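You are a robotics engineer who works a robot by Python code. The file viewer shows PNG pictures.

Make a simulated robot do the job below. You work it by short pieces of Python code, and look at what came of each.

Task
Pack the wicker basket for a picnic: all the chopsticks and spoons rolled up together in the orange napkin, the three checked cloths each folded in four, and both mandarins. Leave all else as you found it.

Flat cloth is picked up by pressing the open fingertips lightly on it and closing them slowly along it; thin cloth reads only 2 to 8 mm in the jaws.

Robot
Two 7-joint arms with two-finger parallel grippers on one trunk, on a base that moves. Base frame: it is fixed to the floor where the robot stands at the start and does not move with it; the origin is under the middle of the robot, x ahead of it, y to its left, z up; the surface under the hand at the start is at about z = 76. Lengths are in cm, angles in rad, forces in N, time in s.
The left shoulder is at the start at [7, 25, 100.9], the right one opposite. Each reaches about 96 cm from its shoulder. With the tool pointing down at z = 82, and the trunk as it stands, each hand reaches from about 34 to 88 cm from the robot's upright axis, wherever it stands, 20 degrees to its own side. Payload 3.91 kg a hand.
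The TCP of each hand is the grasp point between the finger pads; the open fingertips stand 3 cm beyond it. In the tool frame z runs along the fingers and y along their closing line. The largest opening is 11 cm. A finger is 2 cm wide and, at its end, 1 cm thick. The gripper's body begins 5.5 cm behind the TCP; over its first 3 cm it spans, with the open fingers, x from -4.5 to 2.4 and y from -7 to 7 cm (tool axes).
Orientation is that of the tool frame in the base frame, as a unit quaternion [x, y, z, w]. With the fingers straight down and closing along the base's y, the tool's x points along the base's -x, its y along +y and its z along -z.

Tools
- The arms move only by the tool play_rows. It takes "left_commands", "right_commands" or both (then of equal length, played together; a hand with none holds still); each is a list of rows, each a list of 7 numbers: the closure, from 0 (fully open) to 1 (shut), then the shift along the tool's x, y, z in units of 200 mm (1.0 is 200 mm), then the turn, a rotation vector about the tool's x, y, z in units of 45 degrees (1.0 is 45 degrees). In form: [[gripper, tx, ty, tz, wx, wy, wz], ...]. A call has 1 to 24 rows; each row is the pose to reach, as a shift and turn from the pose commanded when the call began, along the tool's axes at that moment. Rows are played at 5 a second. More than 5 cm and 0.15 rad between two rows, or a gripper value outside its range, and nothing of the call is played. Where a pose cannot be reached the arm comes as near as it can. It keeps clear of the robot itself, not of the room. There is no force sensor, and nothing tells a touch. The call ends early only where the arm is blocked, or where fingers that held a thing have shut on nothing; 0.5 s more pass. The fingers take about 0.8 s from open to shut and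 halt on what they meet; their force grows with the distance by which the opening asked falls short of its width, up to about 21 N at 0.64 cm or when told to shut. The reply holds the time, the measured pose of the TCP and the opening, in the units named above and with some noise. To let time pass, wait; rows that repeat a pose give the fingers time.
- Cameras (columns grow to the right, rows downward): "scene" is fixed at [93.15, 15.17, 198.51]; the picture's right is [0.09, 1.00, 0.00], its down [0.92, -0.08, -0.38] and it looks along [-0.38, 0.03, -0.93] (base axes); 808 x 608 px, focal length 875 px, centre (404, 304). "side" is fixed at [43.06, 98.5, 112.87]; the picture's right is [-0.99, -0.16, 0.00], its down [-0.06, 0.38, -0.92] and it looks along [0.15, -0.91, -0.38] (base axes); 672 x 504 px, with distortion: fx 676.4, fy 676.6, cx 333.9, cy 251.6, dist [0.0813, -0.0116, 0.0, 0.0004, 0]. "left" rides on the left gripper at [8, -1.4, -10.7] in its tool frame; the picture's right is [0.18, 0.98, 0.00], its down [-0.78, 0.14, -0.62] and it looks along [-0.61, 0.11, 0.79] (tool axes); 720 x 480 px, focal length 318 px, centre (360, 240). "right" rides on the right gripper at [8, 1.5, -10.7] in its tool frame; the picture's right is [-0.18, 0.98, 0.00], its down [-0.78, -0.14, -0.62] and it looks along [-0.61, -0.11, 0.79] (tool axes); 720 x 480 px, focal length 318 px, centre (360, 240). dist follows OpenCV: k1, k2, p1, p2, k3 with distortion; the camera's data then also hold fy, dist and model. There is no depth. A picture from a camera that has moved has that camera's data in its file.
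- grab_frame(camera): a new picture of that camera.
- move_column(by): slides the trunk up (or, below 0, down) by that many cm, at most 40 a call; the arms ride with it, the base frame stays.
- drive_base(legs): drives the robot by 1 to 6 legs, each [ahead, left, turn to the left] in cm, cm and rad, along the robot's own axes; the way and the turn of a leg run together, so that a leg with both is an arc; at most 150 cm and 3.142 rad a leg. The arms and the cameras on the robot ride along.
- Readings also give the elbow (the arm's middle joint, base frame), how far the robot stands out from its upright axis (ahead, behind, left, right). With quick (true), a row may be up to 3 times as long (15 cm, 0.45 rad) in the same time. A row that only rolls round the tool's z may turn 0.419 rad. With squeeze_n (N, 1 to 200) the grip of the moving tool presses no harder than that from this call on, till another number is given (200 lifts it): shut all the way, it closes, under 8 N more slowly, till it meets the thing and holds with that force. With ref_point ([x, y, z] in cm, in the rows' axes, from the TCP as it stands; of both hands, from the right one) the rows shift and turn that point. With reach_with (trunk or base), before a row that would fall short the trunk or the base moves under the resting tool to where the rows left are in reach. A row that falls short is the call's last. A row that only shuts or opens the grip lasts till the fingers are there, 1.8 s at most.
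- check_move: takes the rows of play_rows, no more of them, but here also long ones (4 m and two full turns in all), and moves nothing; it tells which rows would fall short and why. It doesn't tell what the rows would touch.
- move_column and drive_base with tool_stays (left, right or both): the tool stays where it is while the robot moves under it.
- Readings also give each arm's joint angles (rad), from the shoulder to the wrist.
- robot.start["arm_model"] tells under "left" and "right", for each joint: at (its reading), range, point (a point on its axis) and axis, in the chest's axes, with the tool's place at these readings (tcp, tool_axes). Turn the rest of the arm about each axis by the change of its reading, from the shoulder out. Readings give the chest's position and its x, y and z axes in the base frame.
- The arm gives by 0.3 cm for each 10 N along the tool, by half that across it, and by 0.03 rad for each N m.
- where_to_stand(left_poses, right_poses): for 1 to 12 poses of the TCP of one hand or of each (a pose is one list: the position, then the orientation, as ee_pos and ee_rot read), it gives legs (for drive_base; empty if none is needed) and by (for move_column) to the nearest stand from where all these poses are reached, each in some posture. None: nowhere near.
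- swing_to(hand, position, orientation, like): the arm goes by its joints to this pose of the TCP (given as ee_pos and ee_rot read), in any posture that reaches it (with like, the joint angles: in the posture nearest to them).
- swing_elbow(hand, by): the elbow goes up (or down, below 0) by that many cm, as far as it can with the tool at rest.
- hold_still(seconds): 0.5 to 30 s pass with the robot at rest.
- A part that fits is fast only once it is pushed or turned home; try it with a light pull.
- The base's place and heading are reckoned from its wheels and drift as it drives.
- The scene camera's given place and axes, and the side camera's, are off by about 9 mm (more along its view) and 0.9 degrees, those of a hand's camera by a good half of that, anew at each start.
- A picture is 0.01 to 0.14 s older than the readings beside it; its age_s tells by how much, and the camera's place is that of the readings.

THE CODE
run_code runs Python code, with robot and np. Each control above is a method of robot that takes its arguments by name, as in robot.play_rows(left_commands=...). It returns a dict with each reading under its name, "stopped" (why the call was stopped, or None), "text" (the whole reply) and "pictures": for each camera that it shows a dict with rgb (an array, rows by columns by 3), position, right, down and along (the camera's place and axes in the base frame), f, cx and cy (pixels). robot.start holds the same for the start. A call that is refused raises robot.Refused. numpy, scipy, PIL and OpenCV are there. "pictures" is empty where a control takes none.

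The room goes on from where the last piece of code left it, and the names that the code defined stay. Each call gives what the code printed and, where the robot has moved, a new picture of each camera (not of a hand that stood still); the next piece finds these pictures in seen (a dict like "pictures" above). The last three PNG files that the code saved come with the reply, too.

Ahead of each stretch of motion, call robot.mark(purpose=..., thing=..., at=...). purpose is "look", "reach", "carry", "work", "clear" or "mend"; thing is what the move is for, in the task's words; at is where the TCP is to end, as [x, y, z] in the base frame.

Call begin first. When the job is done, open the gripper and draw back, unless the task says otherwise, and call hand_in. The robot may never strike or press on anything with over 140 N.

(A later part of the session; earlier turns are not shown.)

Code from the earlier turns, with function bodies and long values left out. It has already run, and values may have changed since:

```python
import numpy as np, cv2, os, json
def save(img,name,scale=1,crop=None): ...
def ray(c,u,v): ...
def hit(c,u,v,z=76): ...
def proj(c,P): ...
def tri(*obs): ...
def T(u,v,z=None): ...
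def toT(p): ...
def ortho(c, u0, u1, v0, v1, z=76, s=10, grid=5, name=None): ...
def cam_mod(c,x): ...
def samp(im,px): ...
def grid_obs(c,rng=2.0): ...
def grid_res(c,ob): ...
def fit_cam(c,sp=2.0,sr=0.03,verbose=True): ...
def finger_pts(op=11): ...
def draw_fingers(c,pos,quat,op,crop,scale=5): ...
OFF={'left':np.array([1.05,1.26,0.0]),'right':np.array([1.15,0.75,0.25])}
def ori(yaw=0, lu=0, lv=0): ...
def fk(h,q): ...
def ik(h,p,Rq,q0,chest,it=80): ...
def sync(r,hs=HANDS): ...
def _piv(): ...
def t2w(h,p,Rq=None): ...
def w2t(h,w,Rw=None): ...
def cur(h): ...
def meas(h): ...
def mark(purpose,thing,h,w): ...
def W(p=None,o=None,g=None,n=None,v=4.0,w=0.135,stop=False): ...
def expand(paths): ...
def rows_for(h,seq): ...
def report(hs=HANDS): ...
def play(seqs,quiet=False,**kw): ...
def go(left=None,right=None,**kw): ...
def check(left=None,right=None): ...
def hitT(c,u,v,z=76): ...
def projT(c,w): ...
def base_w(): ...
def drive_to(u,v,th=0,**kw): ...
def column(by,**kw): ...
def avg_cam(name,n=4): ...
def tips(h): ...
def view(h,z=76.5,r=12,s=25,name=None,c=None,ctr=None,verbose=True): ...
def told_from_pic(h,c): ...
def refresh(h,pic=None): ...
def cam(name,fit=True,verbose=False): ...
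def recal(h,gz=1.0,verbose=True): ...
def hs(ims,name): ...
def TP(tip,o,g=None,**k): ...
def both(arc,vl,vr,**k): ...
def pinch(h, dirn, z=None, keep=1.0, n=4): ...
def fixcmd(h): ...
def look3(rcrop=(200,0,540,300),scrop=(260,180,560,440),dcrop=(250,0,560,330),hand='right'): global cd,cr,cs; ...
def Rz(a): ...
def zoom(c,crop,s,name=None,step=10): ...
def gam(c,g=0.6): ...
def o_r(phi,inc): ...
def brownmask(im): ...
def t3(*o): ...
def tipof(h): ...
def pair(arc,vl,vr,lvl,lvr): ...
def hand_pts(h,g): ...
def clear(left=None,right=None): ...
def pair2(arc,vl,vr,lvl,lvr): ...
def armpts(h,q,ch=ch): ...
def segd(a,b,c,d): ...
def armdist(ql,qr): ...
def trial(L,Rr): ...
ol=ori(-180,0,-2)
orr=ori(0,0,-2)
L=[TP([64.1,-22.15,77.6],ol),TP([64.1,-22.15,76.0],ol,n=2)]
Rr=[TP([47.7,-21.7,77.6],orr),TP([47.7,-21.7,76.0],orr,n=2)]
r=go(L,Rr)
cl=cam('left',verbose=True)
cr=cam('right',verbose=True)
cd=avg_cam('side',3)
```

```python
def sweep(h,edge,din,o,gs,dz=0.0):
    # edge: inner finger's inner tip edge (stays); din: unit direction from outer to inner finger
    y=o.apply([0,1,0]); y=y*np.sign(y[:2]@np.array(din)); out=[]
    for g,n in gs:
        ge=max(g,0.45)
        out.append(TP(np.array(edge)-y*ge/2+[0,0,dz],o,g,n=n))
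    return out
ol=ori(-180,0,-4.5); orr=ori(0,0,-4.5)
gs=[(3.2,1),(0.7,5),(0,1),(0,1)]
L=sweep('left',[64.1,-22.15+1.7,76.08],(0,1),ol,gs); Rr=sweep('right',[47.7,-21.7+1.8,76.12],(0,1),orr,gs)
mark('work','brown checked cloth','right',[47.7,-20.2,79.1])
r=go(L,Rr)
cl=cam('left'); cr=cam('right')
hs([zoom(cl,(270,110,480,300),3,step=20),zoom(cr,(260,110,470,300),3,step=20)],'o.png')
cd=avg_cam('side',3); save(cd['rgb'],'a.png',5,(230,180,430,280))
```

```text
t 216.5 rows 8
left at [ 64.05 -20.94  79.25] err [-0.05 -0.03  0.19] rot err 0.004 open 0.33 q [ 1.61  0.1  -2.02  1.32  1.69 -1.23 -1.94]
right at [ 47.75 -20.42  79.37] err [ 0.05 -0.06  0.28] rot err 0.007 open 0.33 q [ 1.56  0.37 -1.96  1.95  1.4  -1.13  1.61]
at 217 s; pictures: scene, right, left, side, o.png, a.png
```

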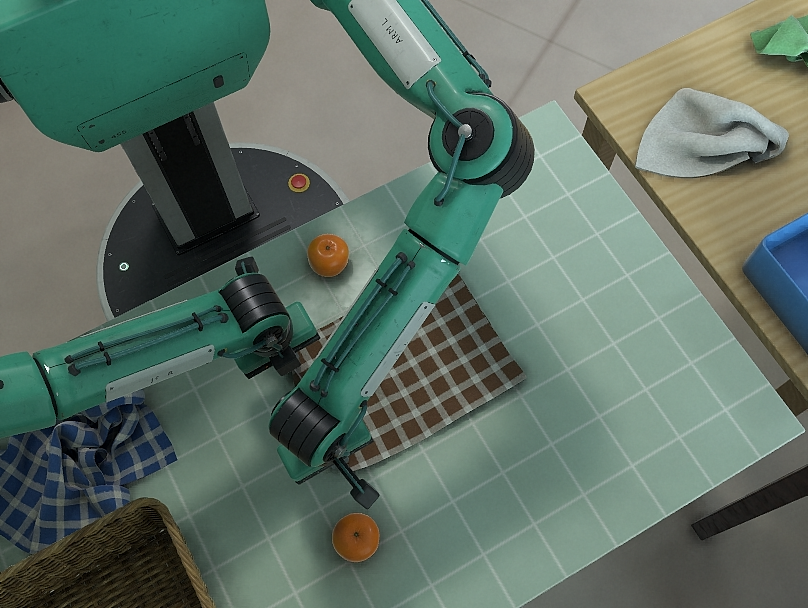

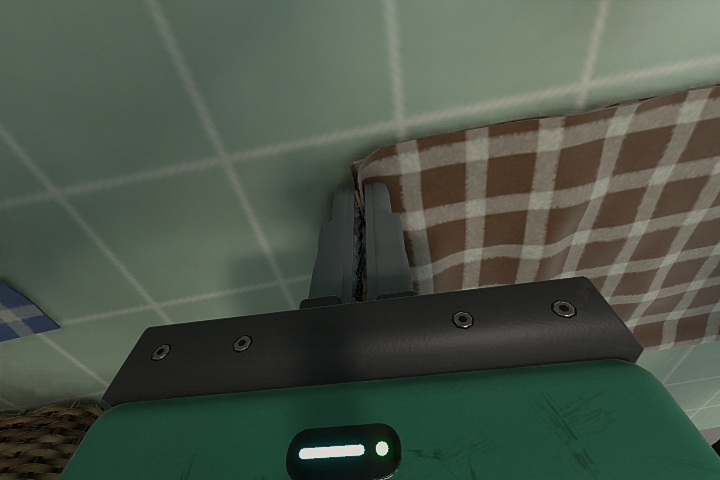

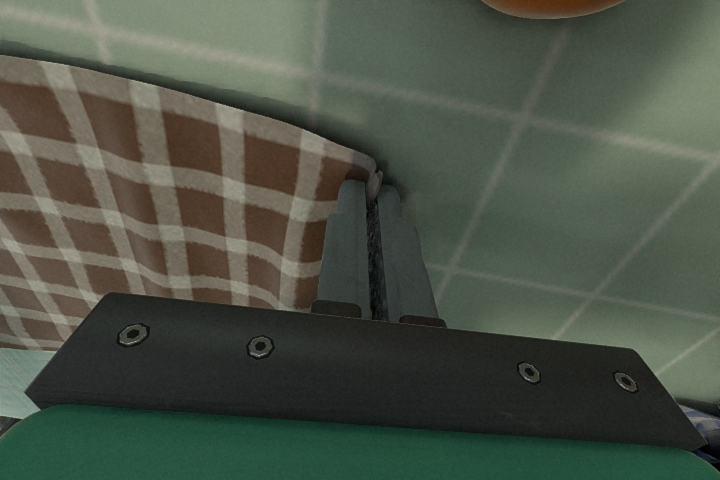

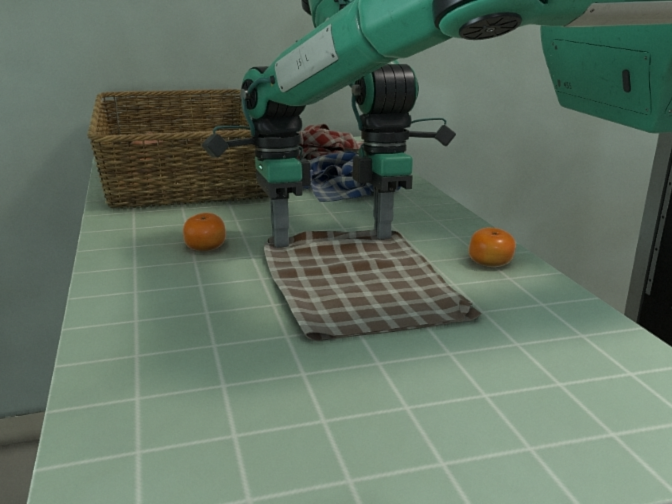

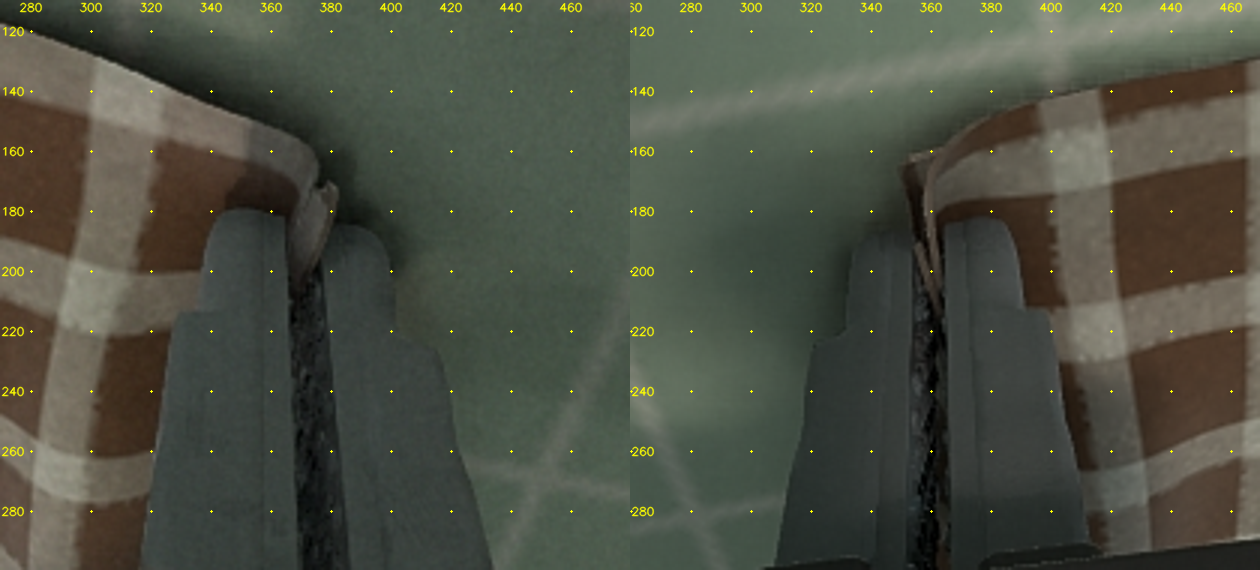

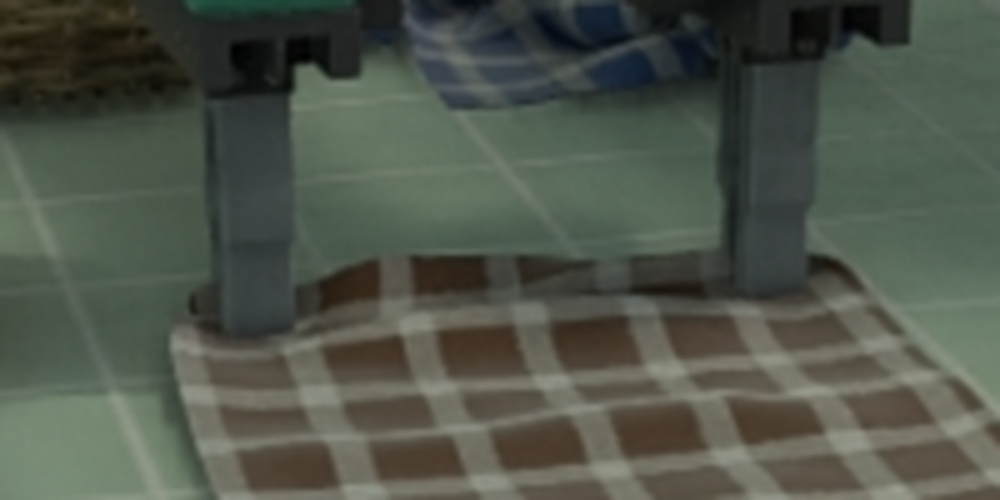

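```python
print(tipof('left'),tipof('right'))
def fold2(arc,ul,ur,dl=0):
    L=[];Rr=[]
    for a in arc:
        v,z,lv,n=a[:4]
        L.append(TP([ul,v+dl,z],ori(-180,0,lv),n=n)); Rr.append(TP([ur,v,z],ori(0,0,lv),n=n))
    return L,Rr
arc=[(-19.6,78,-3,2),(-17.5,81,0,1),(-13.5,85.3,5,2),(-8.5,89.3,10,2),(-3.5,88.3,13,2),(1.2,84,14,2),(4,80.3,13,2),(5.2,78,12,2)]
L,Rr=fold2(arc,64.1,47.7,-0.3)
check(L,Rr); trial(L,Rr)
```

```text
[ 64.1  -20.67  76.06] [ 47.7  -20.12  76.1 ]
15 rows: every row is in reach
[ 64.1  -20.06  81.  ] eL 0.00 eR 0.00 d [np.float64(14.6), np.float64(14.6), np.float64(16.4), np.float64(16.4)] elbows [ 48.  12. 107.] [ 45. -57. 105.]
     [ 1.41  0.18 -1.68  1.32  1.43 -1.44 -1.97] [ 1.37  0.4  -1.71  1.94  1.32 -1.39  1.56]
[ 64.1 -17.8  84. ] eL 0.00 eR 0.00 d [np.float64(14.5), np.float64(14.5), np.float64(16.4), np.float64(16.4)] elbows [ 48.  15. 108.] [ 47. -54. 109.]
     [ 1.45  0.26 -1.66  1.41  1.48 -1.44 -1.99] [ 1.47  0.31 -1.73  1.9   1.42 -1.42  1.61]
[ 64.1  -13.54  88.29] eL 0.00 eR 0.00 d [np.float64(14.2), np.float64(14.2), np.float64(16.4), np.float64(16.4)] elbows [ 46.  20. 110.] [ 48. -48. 114.]
     [ 1.49  0.41 -1.61  1.52  1.54 -1.42 -2.03] [ 1.62  0.16 -1.77  1.81  1.58 -1.46  1.65]
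[64.1  -8.28 92.25] eL 0.00 eR 0.00 d [np.float64(13.5), np.float64(13.5), np.float64(16.4), np.float64(16.4)] elbows [ 44.  26. 111.] [ 48. -41. 119.]
     [ 1.51  0.56 -1.54  1.6   1.61 -1.42 -2.11] [ 1.72 -0.02 -1.78  1.65  1.72 -1.53  1.64]
[64.1  -3.13 91.22] eL 0.00 eR 0.00 d [np.float64(12.6), np.float64(12.6), np.float64(16.4), np.float64(16.4)] elbows [ 41.  30. 109.] [ 48. -35. 117.]
     [ 1.45  0.68 -1.49  1.63  1.62 -1.4  -2.21] [ 1.69 -0.17 -1.77  1.48  1.72 -1.59  1.62]
[64.1   1.63 86.91] eL 0.00 eR 0.00 d [np.float64(11.5), np.float64(11.5), np.float64(16.4), np.float64(16.4)] elbows [ 38.  33. 107.] [ 46. -30. 112.]
     [ 1.35  0.77 -1.45  1.62  1.58 -1.36 -2.31] [ 1.55 -0.3  -1.76  1.29  1.61 -1.63  1.59]
[64.1   4.37 83.22] eL 0.00 eR 0.78 d [np.float64(10.9), np.float64(10.9), np.float64(15.8), np.float64(15.8)] elbows [ 37.  34. 105.] [ 45. -28. 107.]
     [ 1.28  0.8  -1.44  1.6   1.53 -1.33 -2.37] [ 1.43 -0.35 -1.73  1.17  1.49 -1.65  1.55]
[64.1   5.52 80.93] eL 0.00 eR 2.29 d [np.float64(10.7), np.float64(10.7), np.float64(14.8), np.float64(14.8)] elbows [ 36.  34. 104.] [ 45. -28. 105.]
     [ 1.25  0.8  -1.45  1.58  1.5  -1.32 -2.39] [ 1.35 -0.35 -1.7   1.12  1.4  -1.65  1.53]
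at 217 s; pictures: scene, side
```

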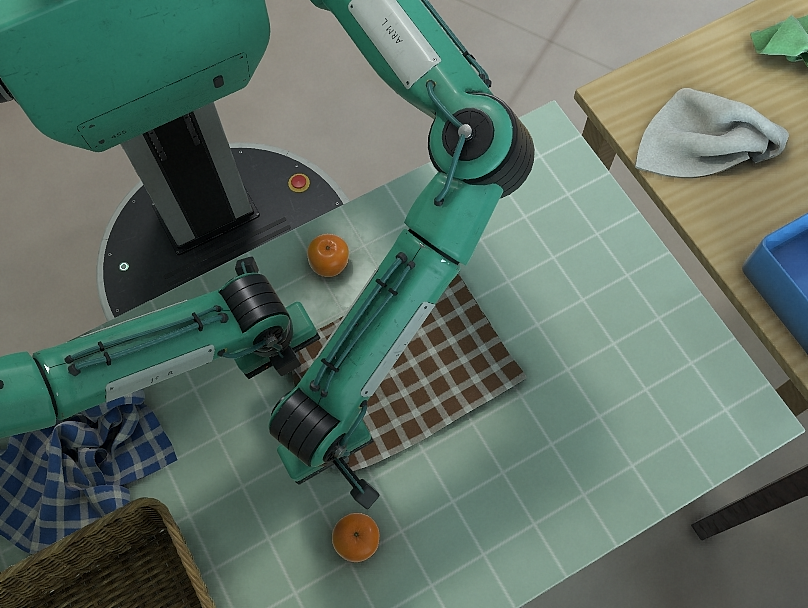

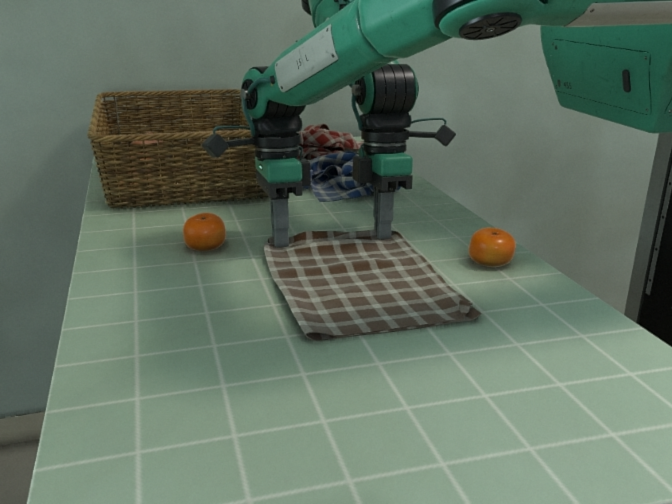

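```python
def fold2(arc,ul,ur,dl=0):
    L=[];Rr=[]
    for a in arc:
        v,z,lvr,lvl,f,n=a[:6]
        L.append(TP([ul,v+dl,z],ori(-180,5*f,lvl),n=n)); Rr.append(TP([ur,v,z],ori(0,-4*f,lvr),n=n))
    return L,Rr
arc=[(-19.6,78,-3,-3,0,2),(-17.5,81,0,2,.1,1),(-13.5,85.3,5,9,.4,2),(-8.5,89.3,10,17,.7,2),(-3.5,88.3,13,23,1,2),(1.2,84,14,26,1,2),(3.8,80.6,13,26,1,2),(5.2,78,12,26,1,2)]
L,Rr=fold2(arc,64.1,47.7,-0.3)
trial(L[-3:],Rr[-3:])
mark('work','brown checked cloth','right',[47.7,5.8,81])
r=go(L[:-1],Rr[:-1])
cl=cam('left',verbose=True); cr=cam('right',verbose=True)
cd=avg_cam('side',3); save(cd['rgb'],'a.png',4,(230,180,530,380))
hs([view('left',c=cl,z=76.4,r=8,s=38),view('right',c=cr,z=76.3,r=8,s=38)],'o.png')
```

```text
[64.34  2.22 86.69] eL 0.00 eR 0.00 d [np.float64(15.4), np.float64(15.4), np.float64(20.0), np.float64(18.0)] elbows [ 37.  33. 103.] [ 46. -30. 112.]
     [ 1.21  0.79 -1.27  1.54  1.72 -1.37 -2.44] [ 1.56 -0.3  -1.77  1.33  1.56 -1.62  1.64]
[64.34  4.82 83.29] eL 0.00 eR 0.37 d [np.float64(14.7), np.float64(14.7), np.float64(19.8), np.float64(17.7)] elbows [ 35.  34. 101.] [ 45. -28. 108.]
     [ 1.11  0.8  -1.21  1.51  1.68 -1.37 -2.52] [ 1.45 -0.35 -1.75  1.22  1.45 -1.64  1.61]
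[64.34  6.22 80.69] eL 0.00 eR 2.08 d [np.float64(14.6), np.float64(14.6), np.float64(18.9), np.float64(16.8)] elbows [ 34.  34. 100.] [ 45. -28. 105.]
     [ 1.06  0.81 -1.18  1.47  1.66 -1.36 -2.57] [ 1.35 -0.35 -1.71  1.16  1.34 -1.65  1.58]
t 219.6 rows 13
left at [64.28  5.07 83.28] err [-0.06  0.26 -0.01] rot err 0.004 open 0.3 q [ 1.52  0.85 -1.8   1.55  1.98 -1.1  -2.58]
right at [47.4   4.54 83.6 ] err [-0.09  0.07  0.08] rot err 0.004 open 0.3 q [ 1.6  -0.39 -1.89  1.26  1.64 -1.49  1.64]
n 198 med 0.04 dpos(T) [ 0.1   0.21 -0.09] drot deg [ 0.55  0.53 -0.34]
left tcp by grid [64.13  5.27 83.31] minus believed [-0.01  0.33 -0.07]
n 174 med 0.05 dpos(T) [-0.22  0.47 -0.02] drot deg [0.11 0.01 0.11]
right tcp by grid [47.19  5.07 83.62] minus believed [-0.21  0.51 -0.03]
at 220 s; pictures: scene, right, left, side, a.png, o.png
```

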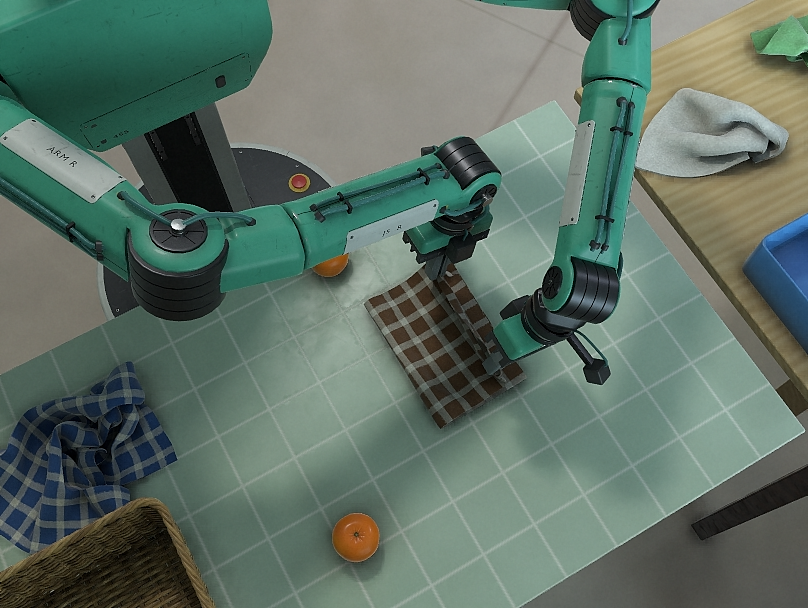

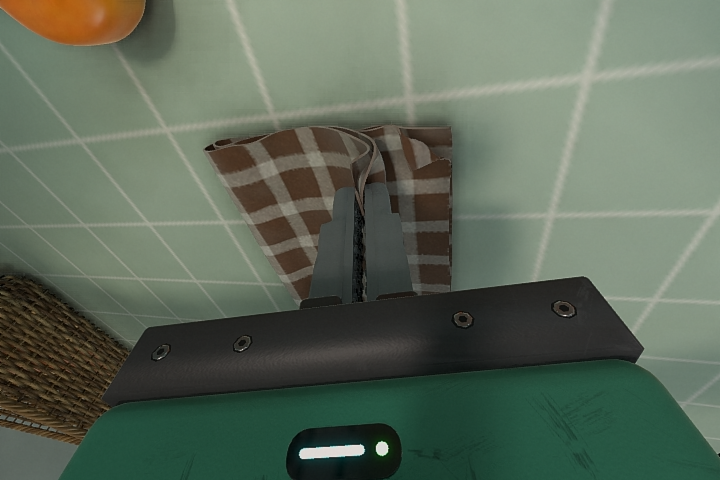

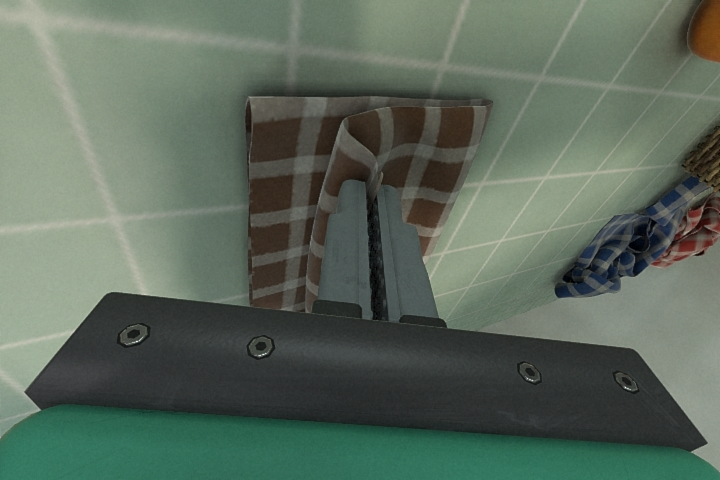

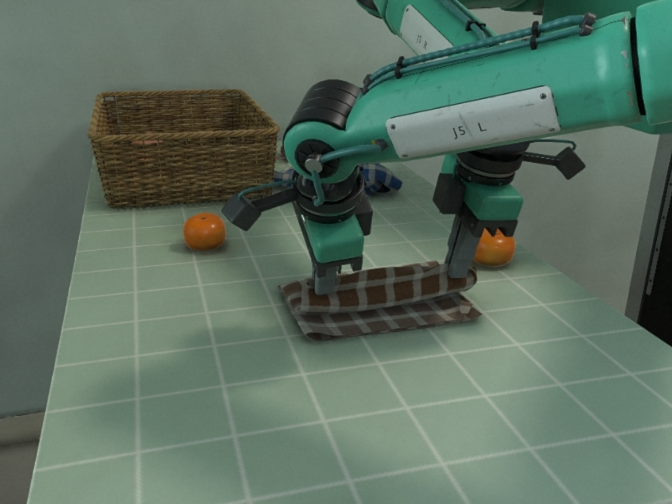

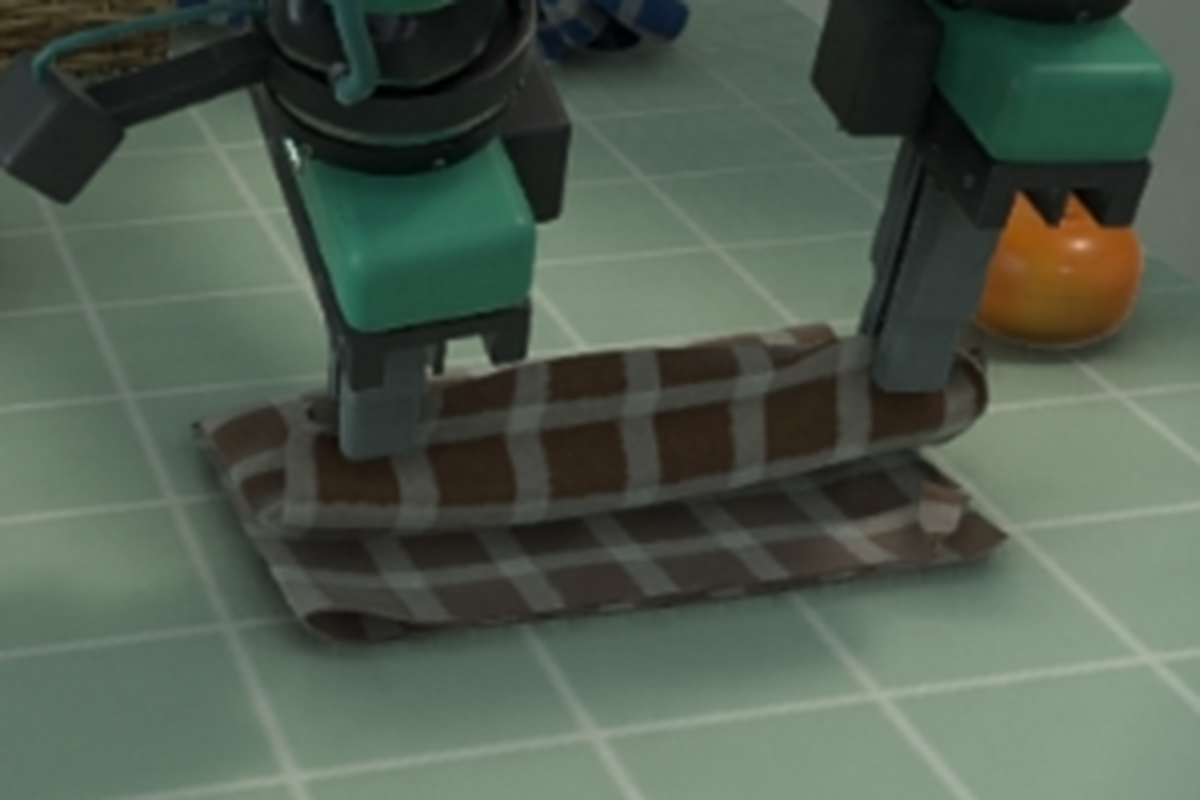

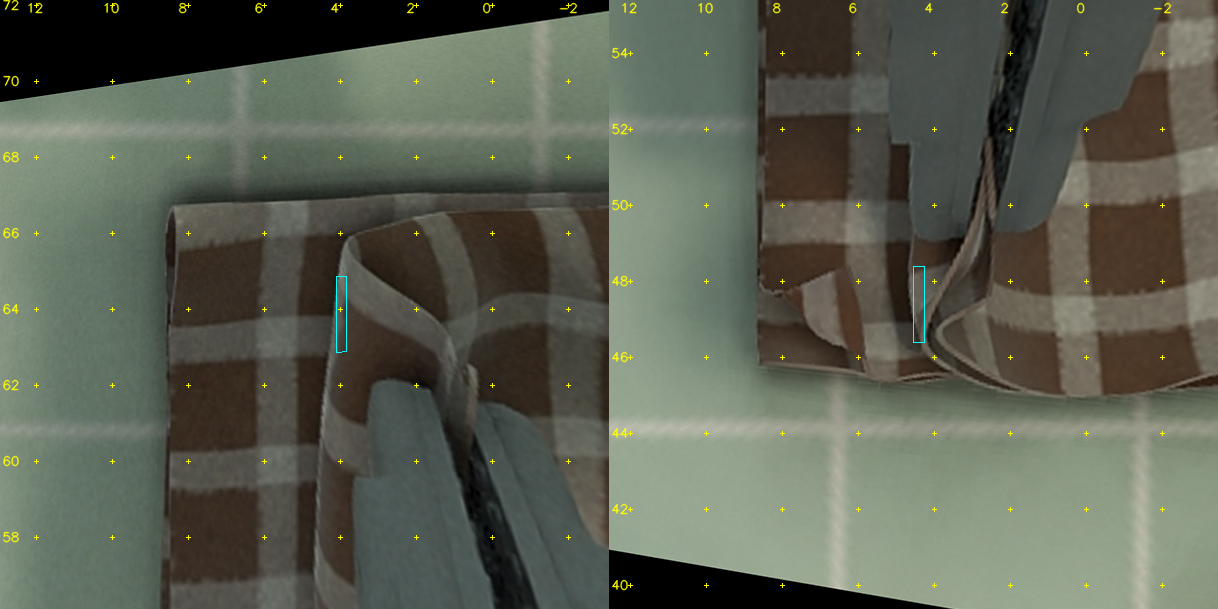

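```python
cs=avg_cam('scene',5)
a=ortho(cs,42,70,-12,12,z=77,s=26,grid=2)
hs([a,ortho(cr,42,70,-12,12,z=77,s=26,grid=2)],'o.png')
hs([zoom(gam(cl),(230,80,510,280),3,step=20),zoom(gam(cr),(190,100,470,300),3,step=20)],'b.png')
```

```text
at 220 s; pictures: o.png, b.png
```

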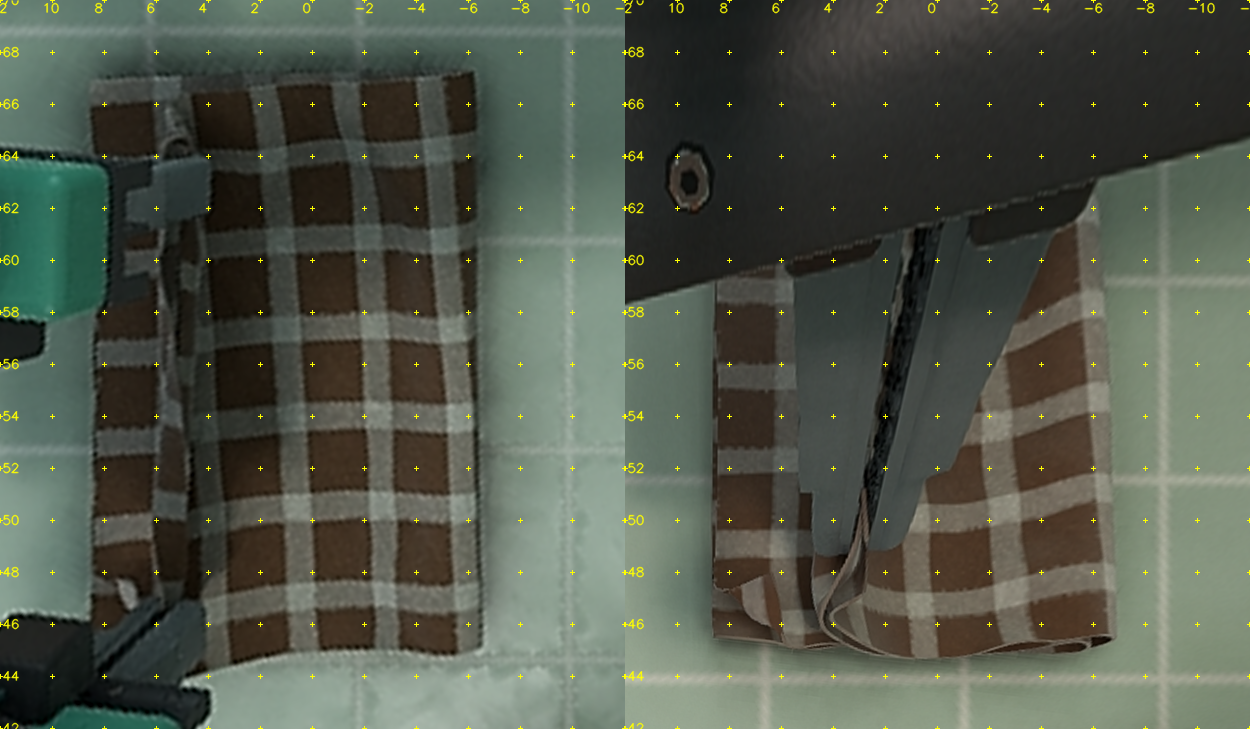

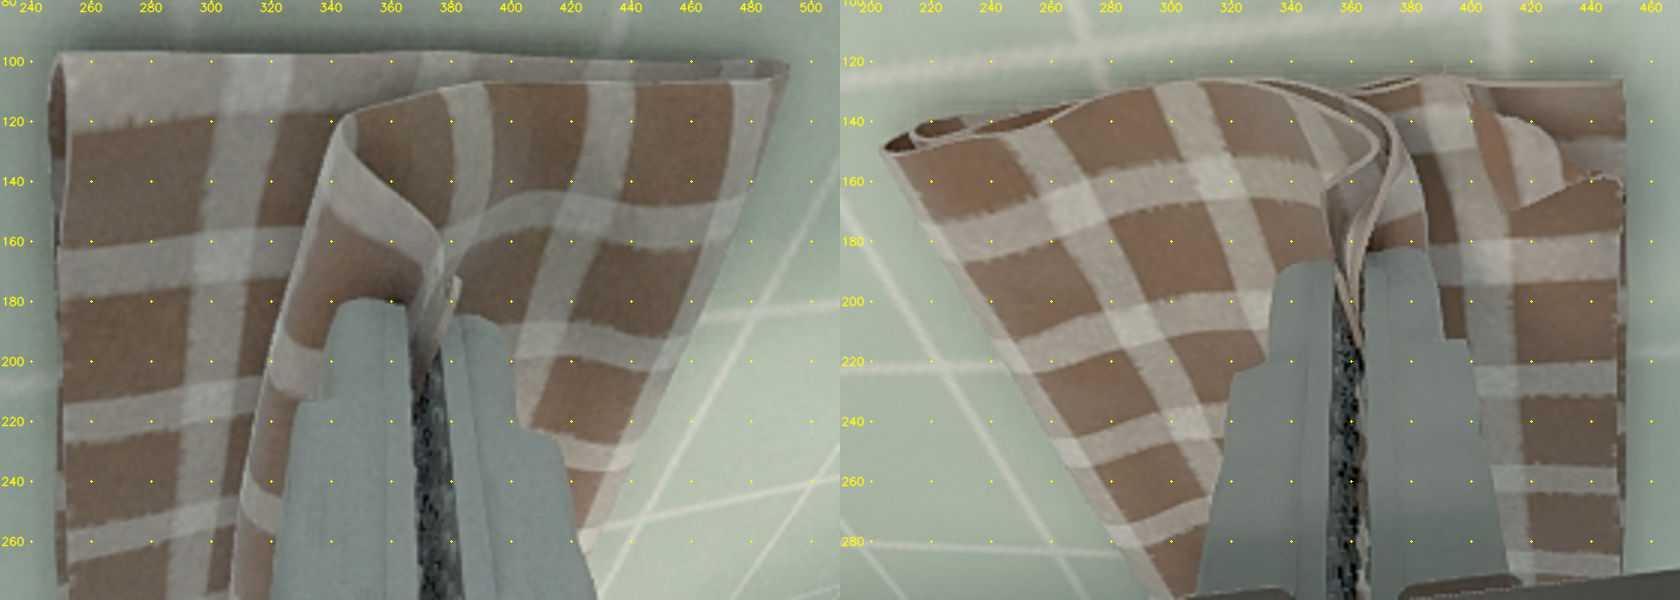

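```python
OFF['right']=OFF['right']+[-0.2,0.5,0]; OFF['left']=OFF['left']+[0,0.33,-0.05]
L=[TP([64.1,6.6,78.3],ori(-180,3,26),n=2),TP([64.1,7.0,78.2],ori(-180,3,24),1.8,n=2),TP([64.1,8.6,77.9],ori(-180,3,12),2.4,n=2),TP([64.1,11.2,78.0],ori(-180,3,2),2.6,n=2),TP([64.1,10,82],ori(-180,3,0),3.2,n=1),TP([64.1,3,84],ori(-180,1,-3),4.0,n=2),TP([64.1,-4.6,82.5],ori(-180,0,-6),4.4,n=2)]
Rr=[TP([47.5,5.5,77.9],ori(0,-3,9),n=2),TP([47.5,6.0,77.8],ori(0,-3,7),1.8,n=2),TP([47.5,8.0,77.6],ori(0,-3,2),2.4,n=2),TP([47.5,10.6,77.7],ori(0,-3,-4),2.6,n=2),TP([47.5,9.5,82],ori(0,-3,-5),3.2,n=1),TP([47.7,3,84],ori(0,-1,-6),4.0,n=2),TP([47.9,-4.8,82.5],ori(0,0,-6),4.4,n=2)]
check(L,Rr); trial(L,Rr)
```

```text
14 rows: every row is in reach
[64.24  7.92 80.99] eL 0.00 eR 0.51 d [np.float64(16.0), np.float64(16.0), np.float64(19.8), np.float64(17.7)] elbows [ 33.  35. 101.] [ 45. -28. 105.]
     [ 1.08  0.85 -1.22  1.49  1.67 -1.32 -2.6 ] [ 1.35 -0.35 -1.71  1.19  1.35 -1.6   1.58]
[64.24  8.22 80.94] eL 0.00 eR 0.00 d [np.float64(16.0), np.float64(16.0), np.float64(20.0), np.float64(18.0)] elbows [ 34.  35. 100.] [ 45. -28. 105.]
     [ 1.07  0.85 -1.2   1.5   1.64 -1.34 -2.59] [ 1.34 -0.35 -1.7   1.2   1.34 -1.57  1.58]
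[64.25  9.22 80.83] eL 0.00 eR 0.00 d [np.float64(14.7), np.float64(14.7), np.float64(19.3), np.float64(17.8)] elbows [ 35.  35. 104.] [ 44. -28. 103.]
     [ 1.23  0.84 -1.42  1.52  1.55 -1.37 -2.49] [ 1.31 -0.35 -1.67  1.2   1.29 -1.52  1.57]
[64.26 11.3  80.99] eL 0.00 eR 0.26 d [np.float64(14.2), np.float64(14.2), np.float64(18.9), np.float64(17.6)] elbows [ 37.  34. 106.] [ 44. -28. 102.]
     [ 1.33  0.82 -1.56  1.53  1.48 -1.42 -2.43] [ 1.27 -0.35 -1.62  1.19  1.24 -1.45  1.56]
[64.26 10.   85.  ] eL 0.00 eR 0.00 d [np.float64(14.3), np.float64(14.3), np.float64(19.0), np.float64(17.7)] elbows [ 37.  34. 109.] [ 45. -29. 106.]
     [ 1.44  0.81 -1.61  1.57  1.52 -1.47 -2.38] [ 1.38 -0.31 -1.63  1.28  1.35 -1.44  1.6 ]
[64.15  2.84 87.  ] eL 0.00 eR 0.00 d [np.float64(14.0), np.float64(14.0), np.float64(17.2), np.float64(16.8)] elbows [ 41.  30. 111.] [ 48. -36. 108.]
     [ 1.51  0.68 -1.67  1.6   1.51 -1.49 -2.21] [ 1.46 -0.13 -1.64  1.5   1.44 -1.4   1.64]
[64.1  -4.91 85.48] eL 0.00 eR 0.00 d [np.float64(13.9), np.float64(13.9), np.float64(16.2), np.float64(16.2)] elbows [ 45.  24. 111.] [ 48. -44. 108.]
     [ 1.52  0.5  -1.72  1.56  1.48 -1.49 -2.07] [ 1.44  0.06 -1.67  1.69  1.43 -1.38  1.64]
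at 220 s; pictures: scene, side
```

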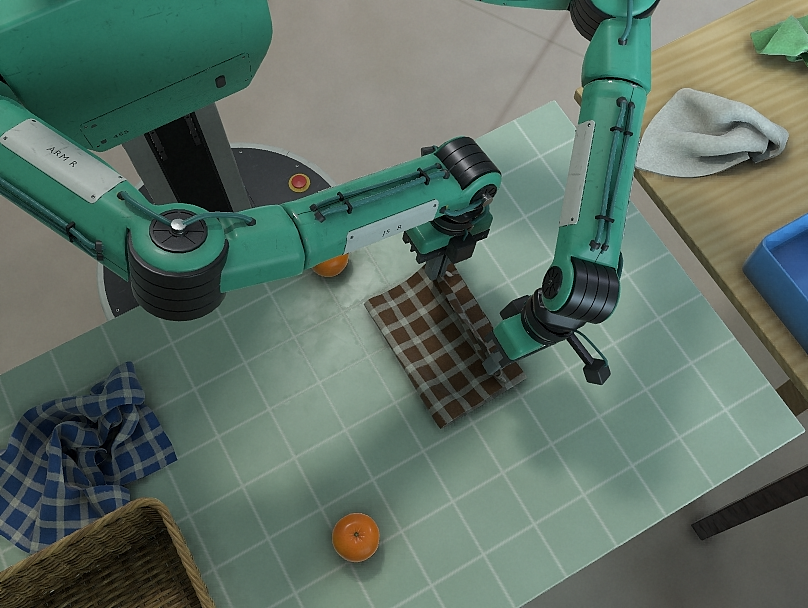

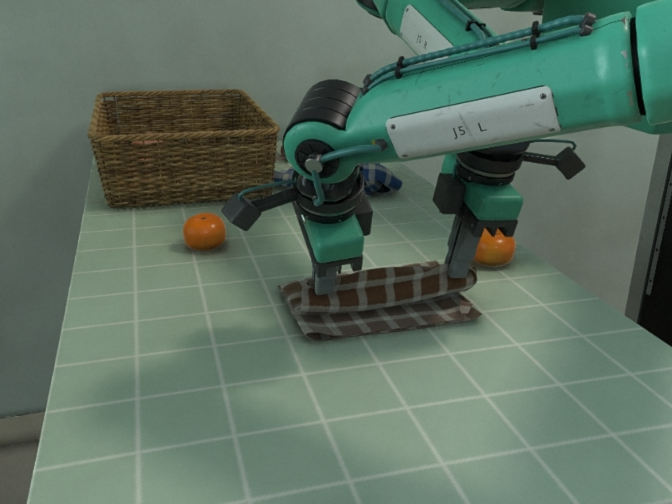

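```python
r=go(L[:2],Rr[:2])
cl=cam('left'); cr=cam('right')
hs([zoom(gam(cl),(230,80,510,280),3,step=20),zoom(gam(cr),(190,100,470,300),3,step=20)],'b.png')
cd=avg_cam('side',3); save(cd['rgb'],'a.png',4,(230,220,530,380))
```

```text
t 221.7 rows 4
left at [64.22  8.29 81.06] err [-0.02  0.07  0.12] rot err 0.004 open 1.75 q [ 1.49  0.89 -1.8   1.54  1.92 -1.07 -2.62]
right at [47.22  6.3  80.8 ] err [-0.13 -0.06  0.03] rot err 0.003 open 1.75 q [ 1.54 -0.37 -1.9   1.25  1.59 -1.39  1.62]
at 222 s; pictures: scene, right, left, side, b.png, a.png
```

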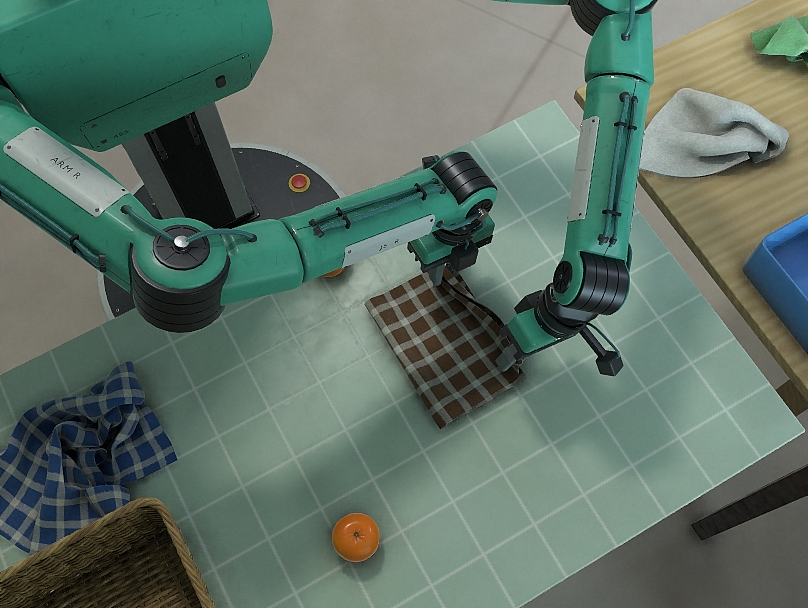

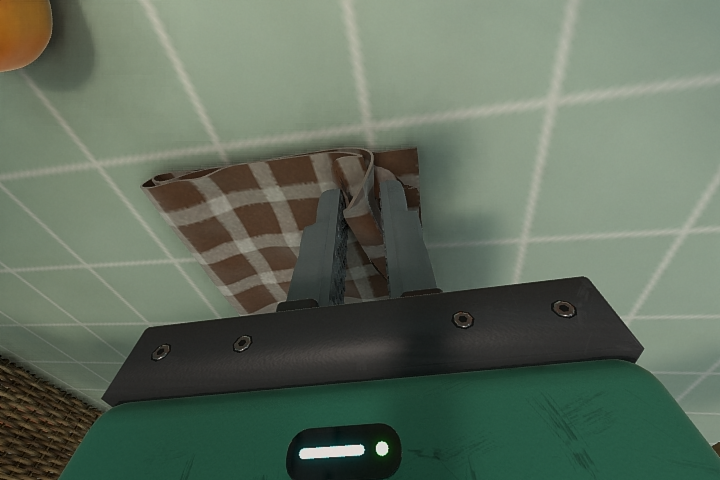

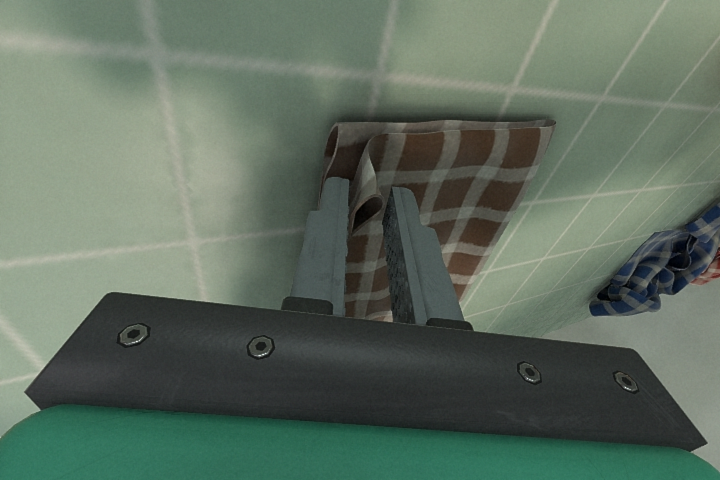

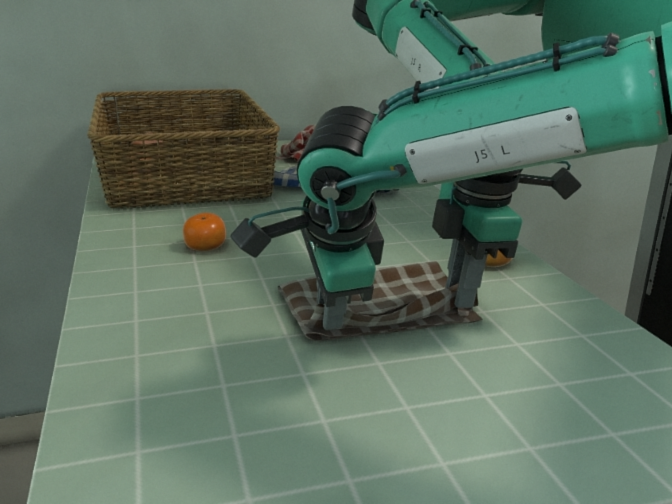

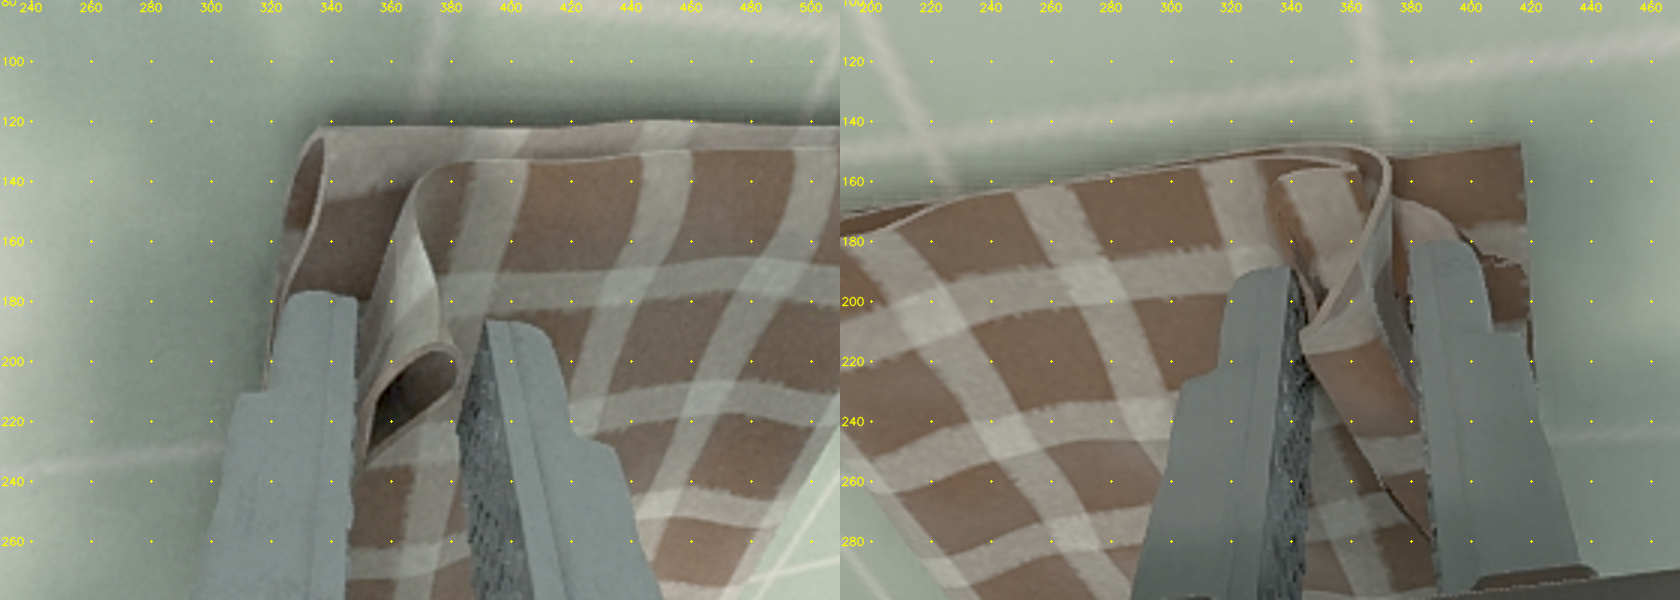

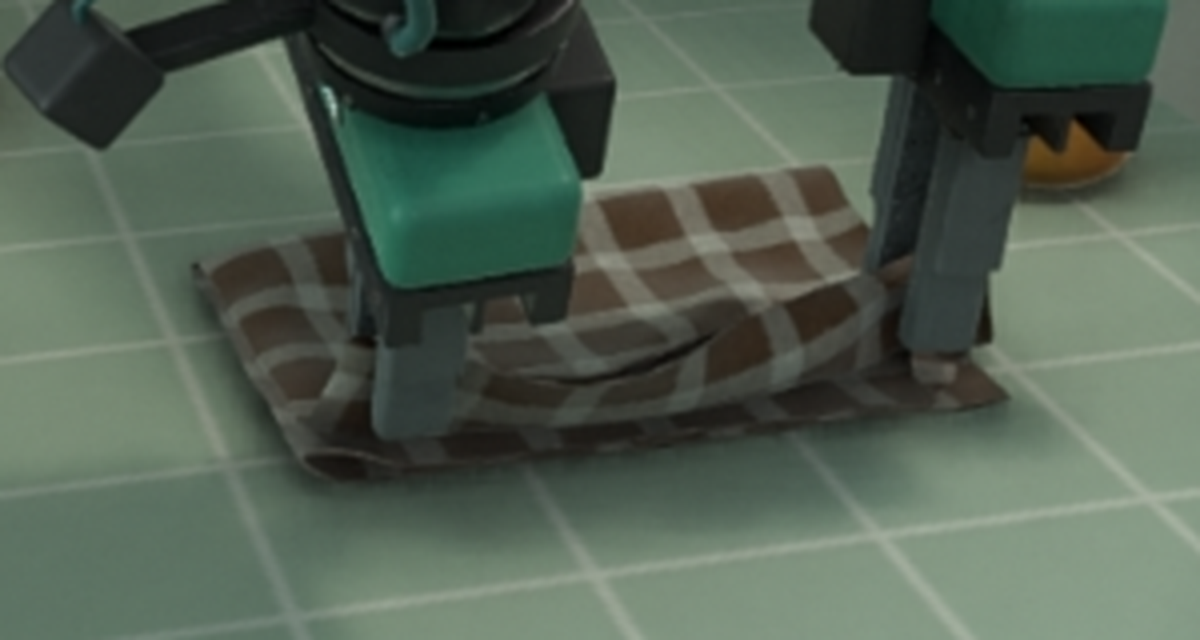

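```python
Rr[2]=TP([47.3,7.6,77.25],ori(0,-3,2),2.4,n=2); Rr[3]=TP([47.3,10.6,77.35],ori(0,-3,-4),2.6,n=2)
mark('clear','brown checked cloth','right',[47.9,-5,85.5])
r=go(L[2:],Rr[2:])
cl=recal('left'); cr=recal('right')
cd=avg_cam('side',3); save(cd['rgb'],'a.png',4,(230,220,530,380))
hs([ortho(cl,42,70,-12,12,z=77,s=26,grid=2),ortho(cr,42,70,-12,12,z=77,s=26,grid=2)],'o.png')
```

```text
t 224.3 rows 10
left at [63.97 -4.84 85.63] err [-0.13  0.08  0.14] rot err 0.005 open 4.42 q [ 1.71  0.48 -1.96  1.6   1.63 -1.33 -2.04]
right at [47.8  -5.07 85.55] err [-0.1   0.05  0.07] rot err 0.004 open 4.42 q [ 1.61  0.04 -1.82  1.72  1.55 -1.22  1.66]
n 119 med 0.05 dpos(T) [ 0.07 -0.21  0.06] drot deg [ 0.64  0.36 -0.13]
left tcp by grid [63.83 -5.07 85.72] minus believed [ 0.01 -0.08  0.1 ]
n 155 med 0.05 dpos(T) [ 0.08 -0.24  0.01] drot deg [ 0.13 -0.11  0.25]
right tcp by grid [47.93 -5.21 85.57] minus believed [ 0.1  -0.18  0.03]
at 224 s; pictures: scene, right, left, side, a.png, o.png
```

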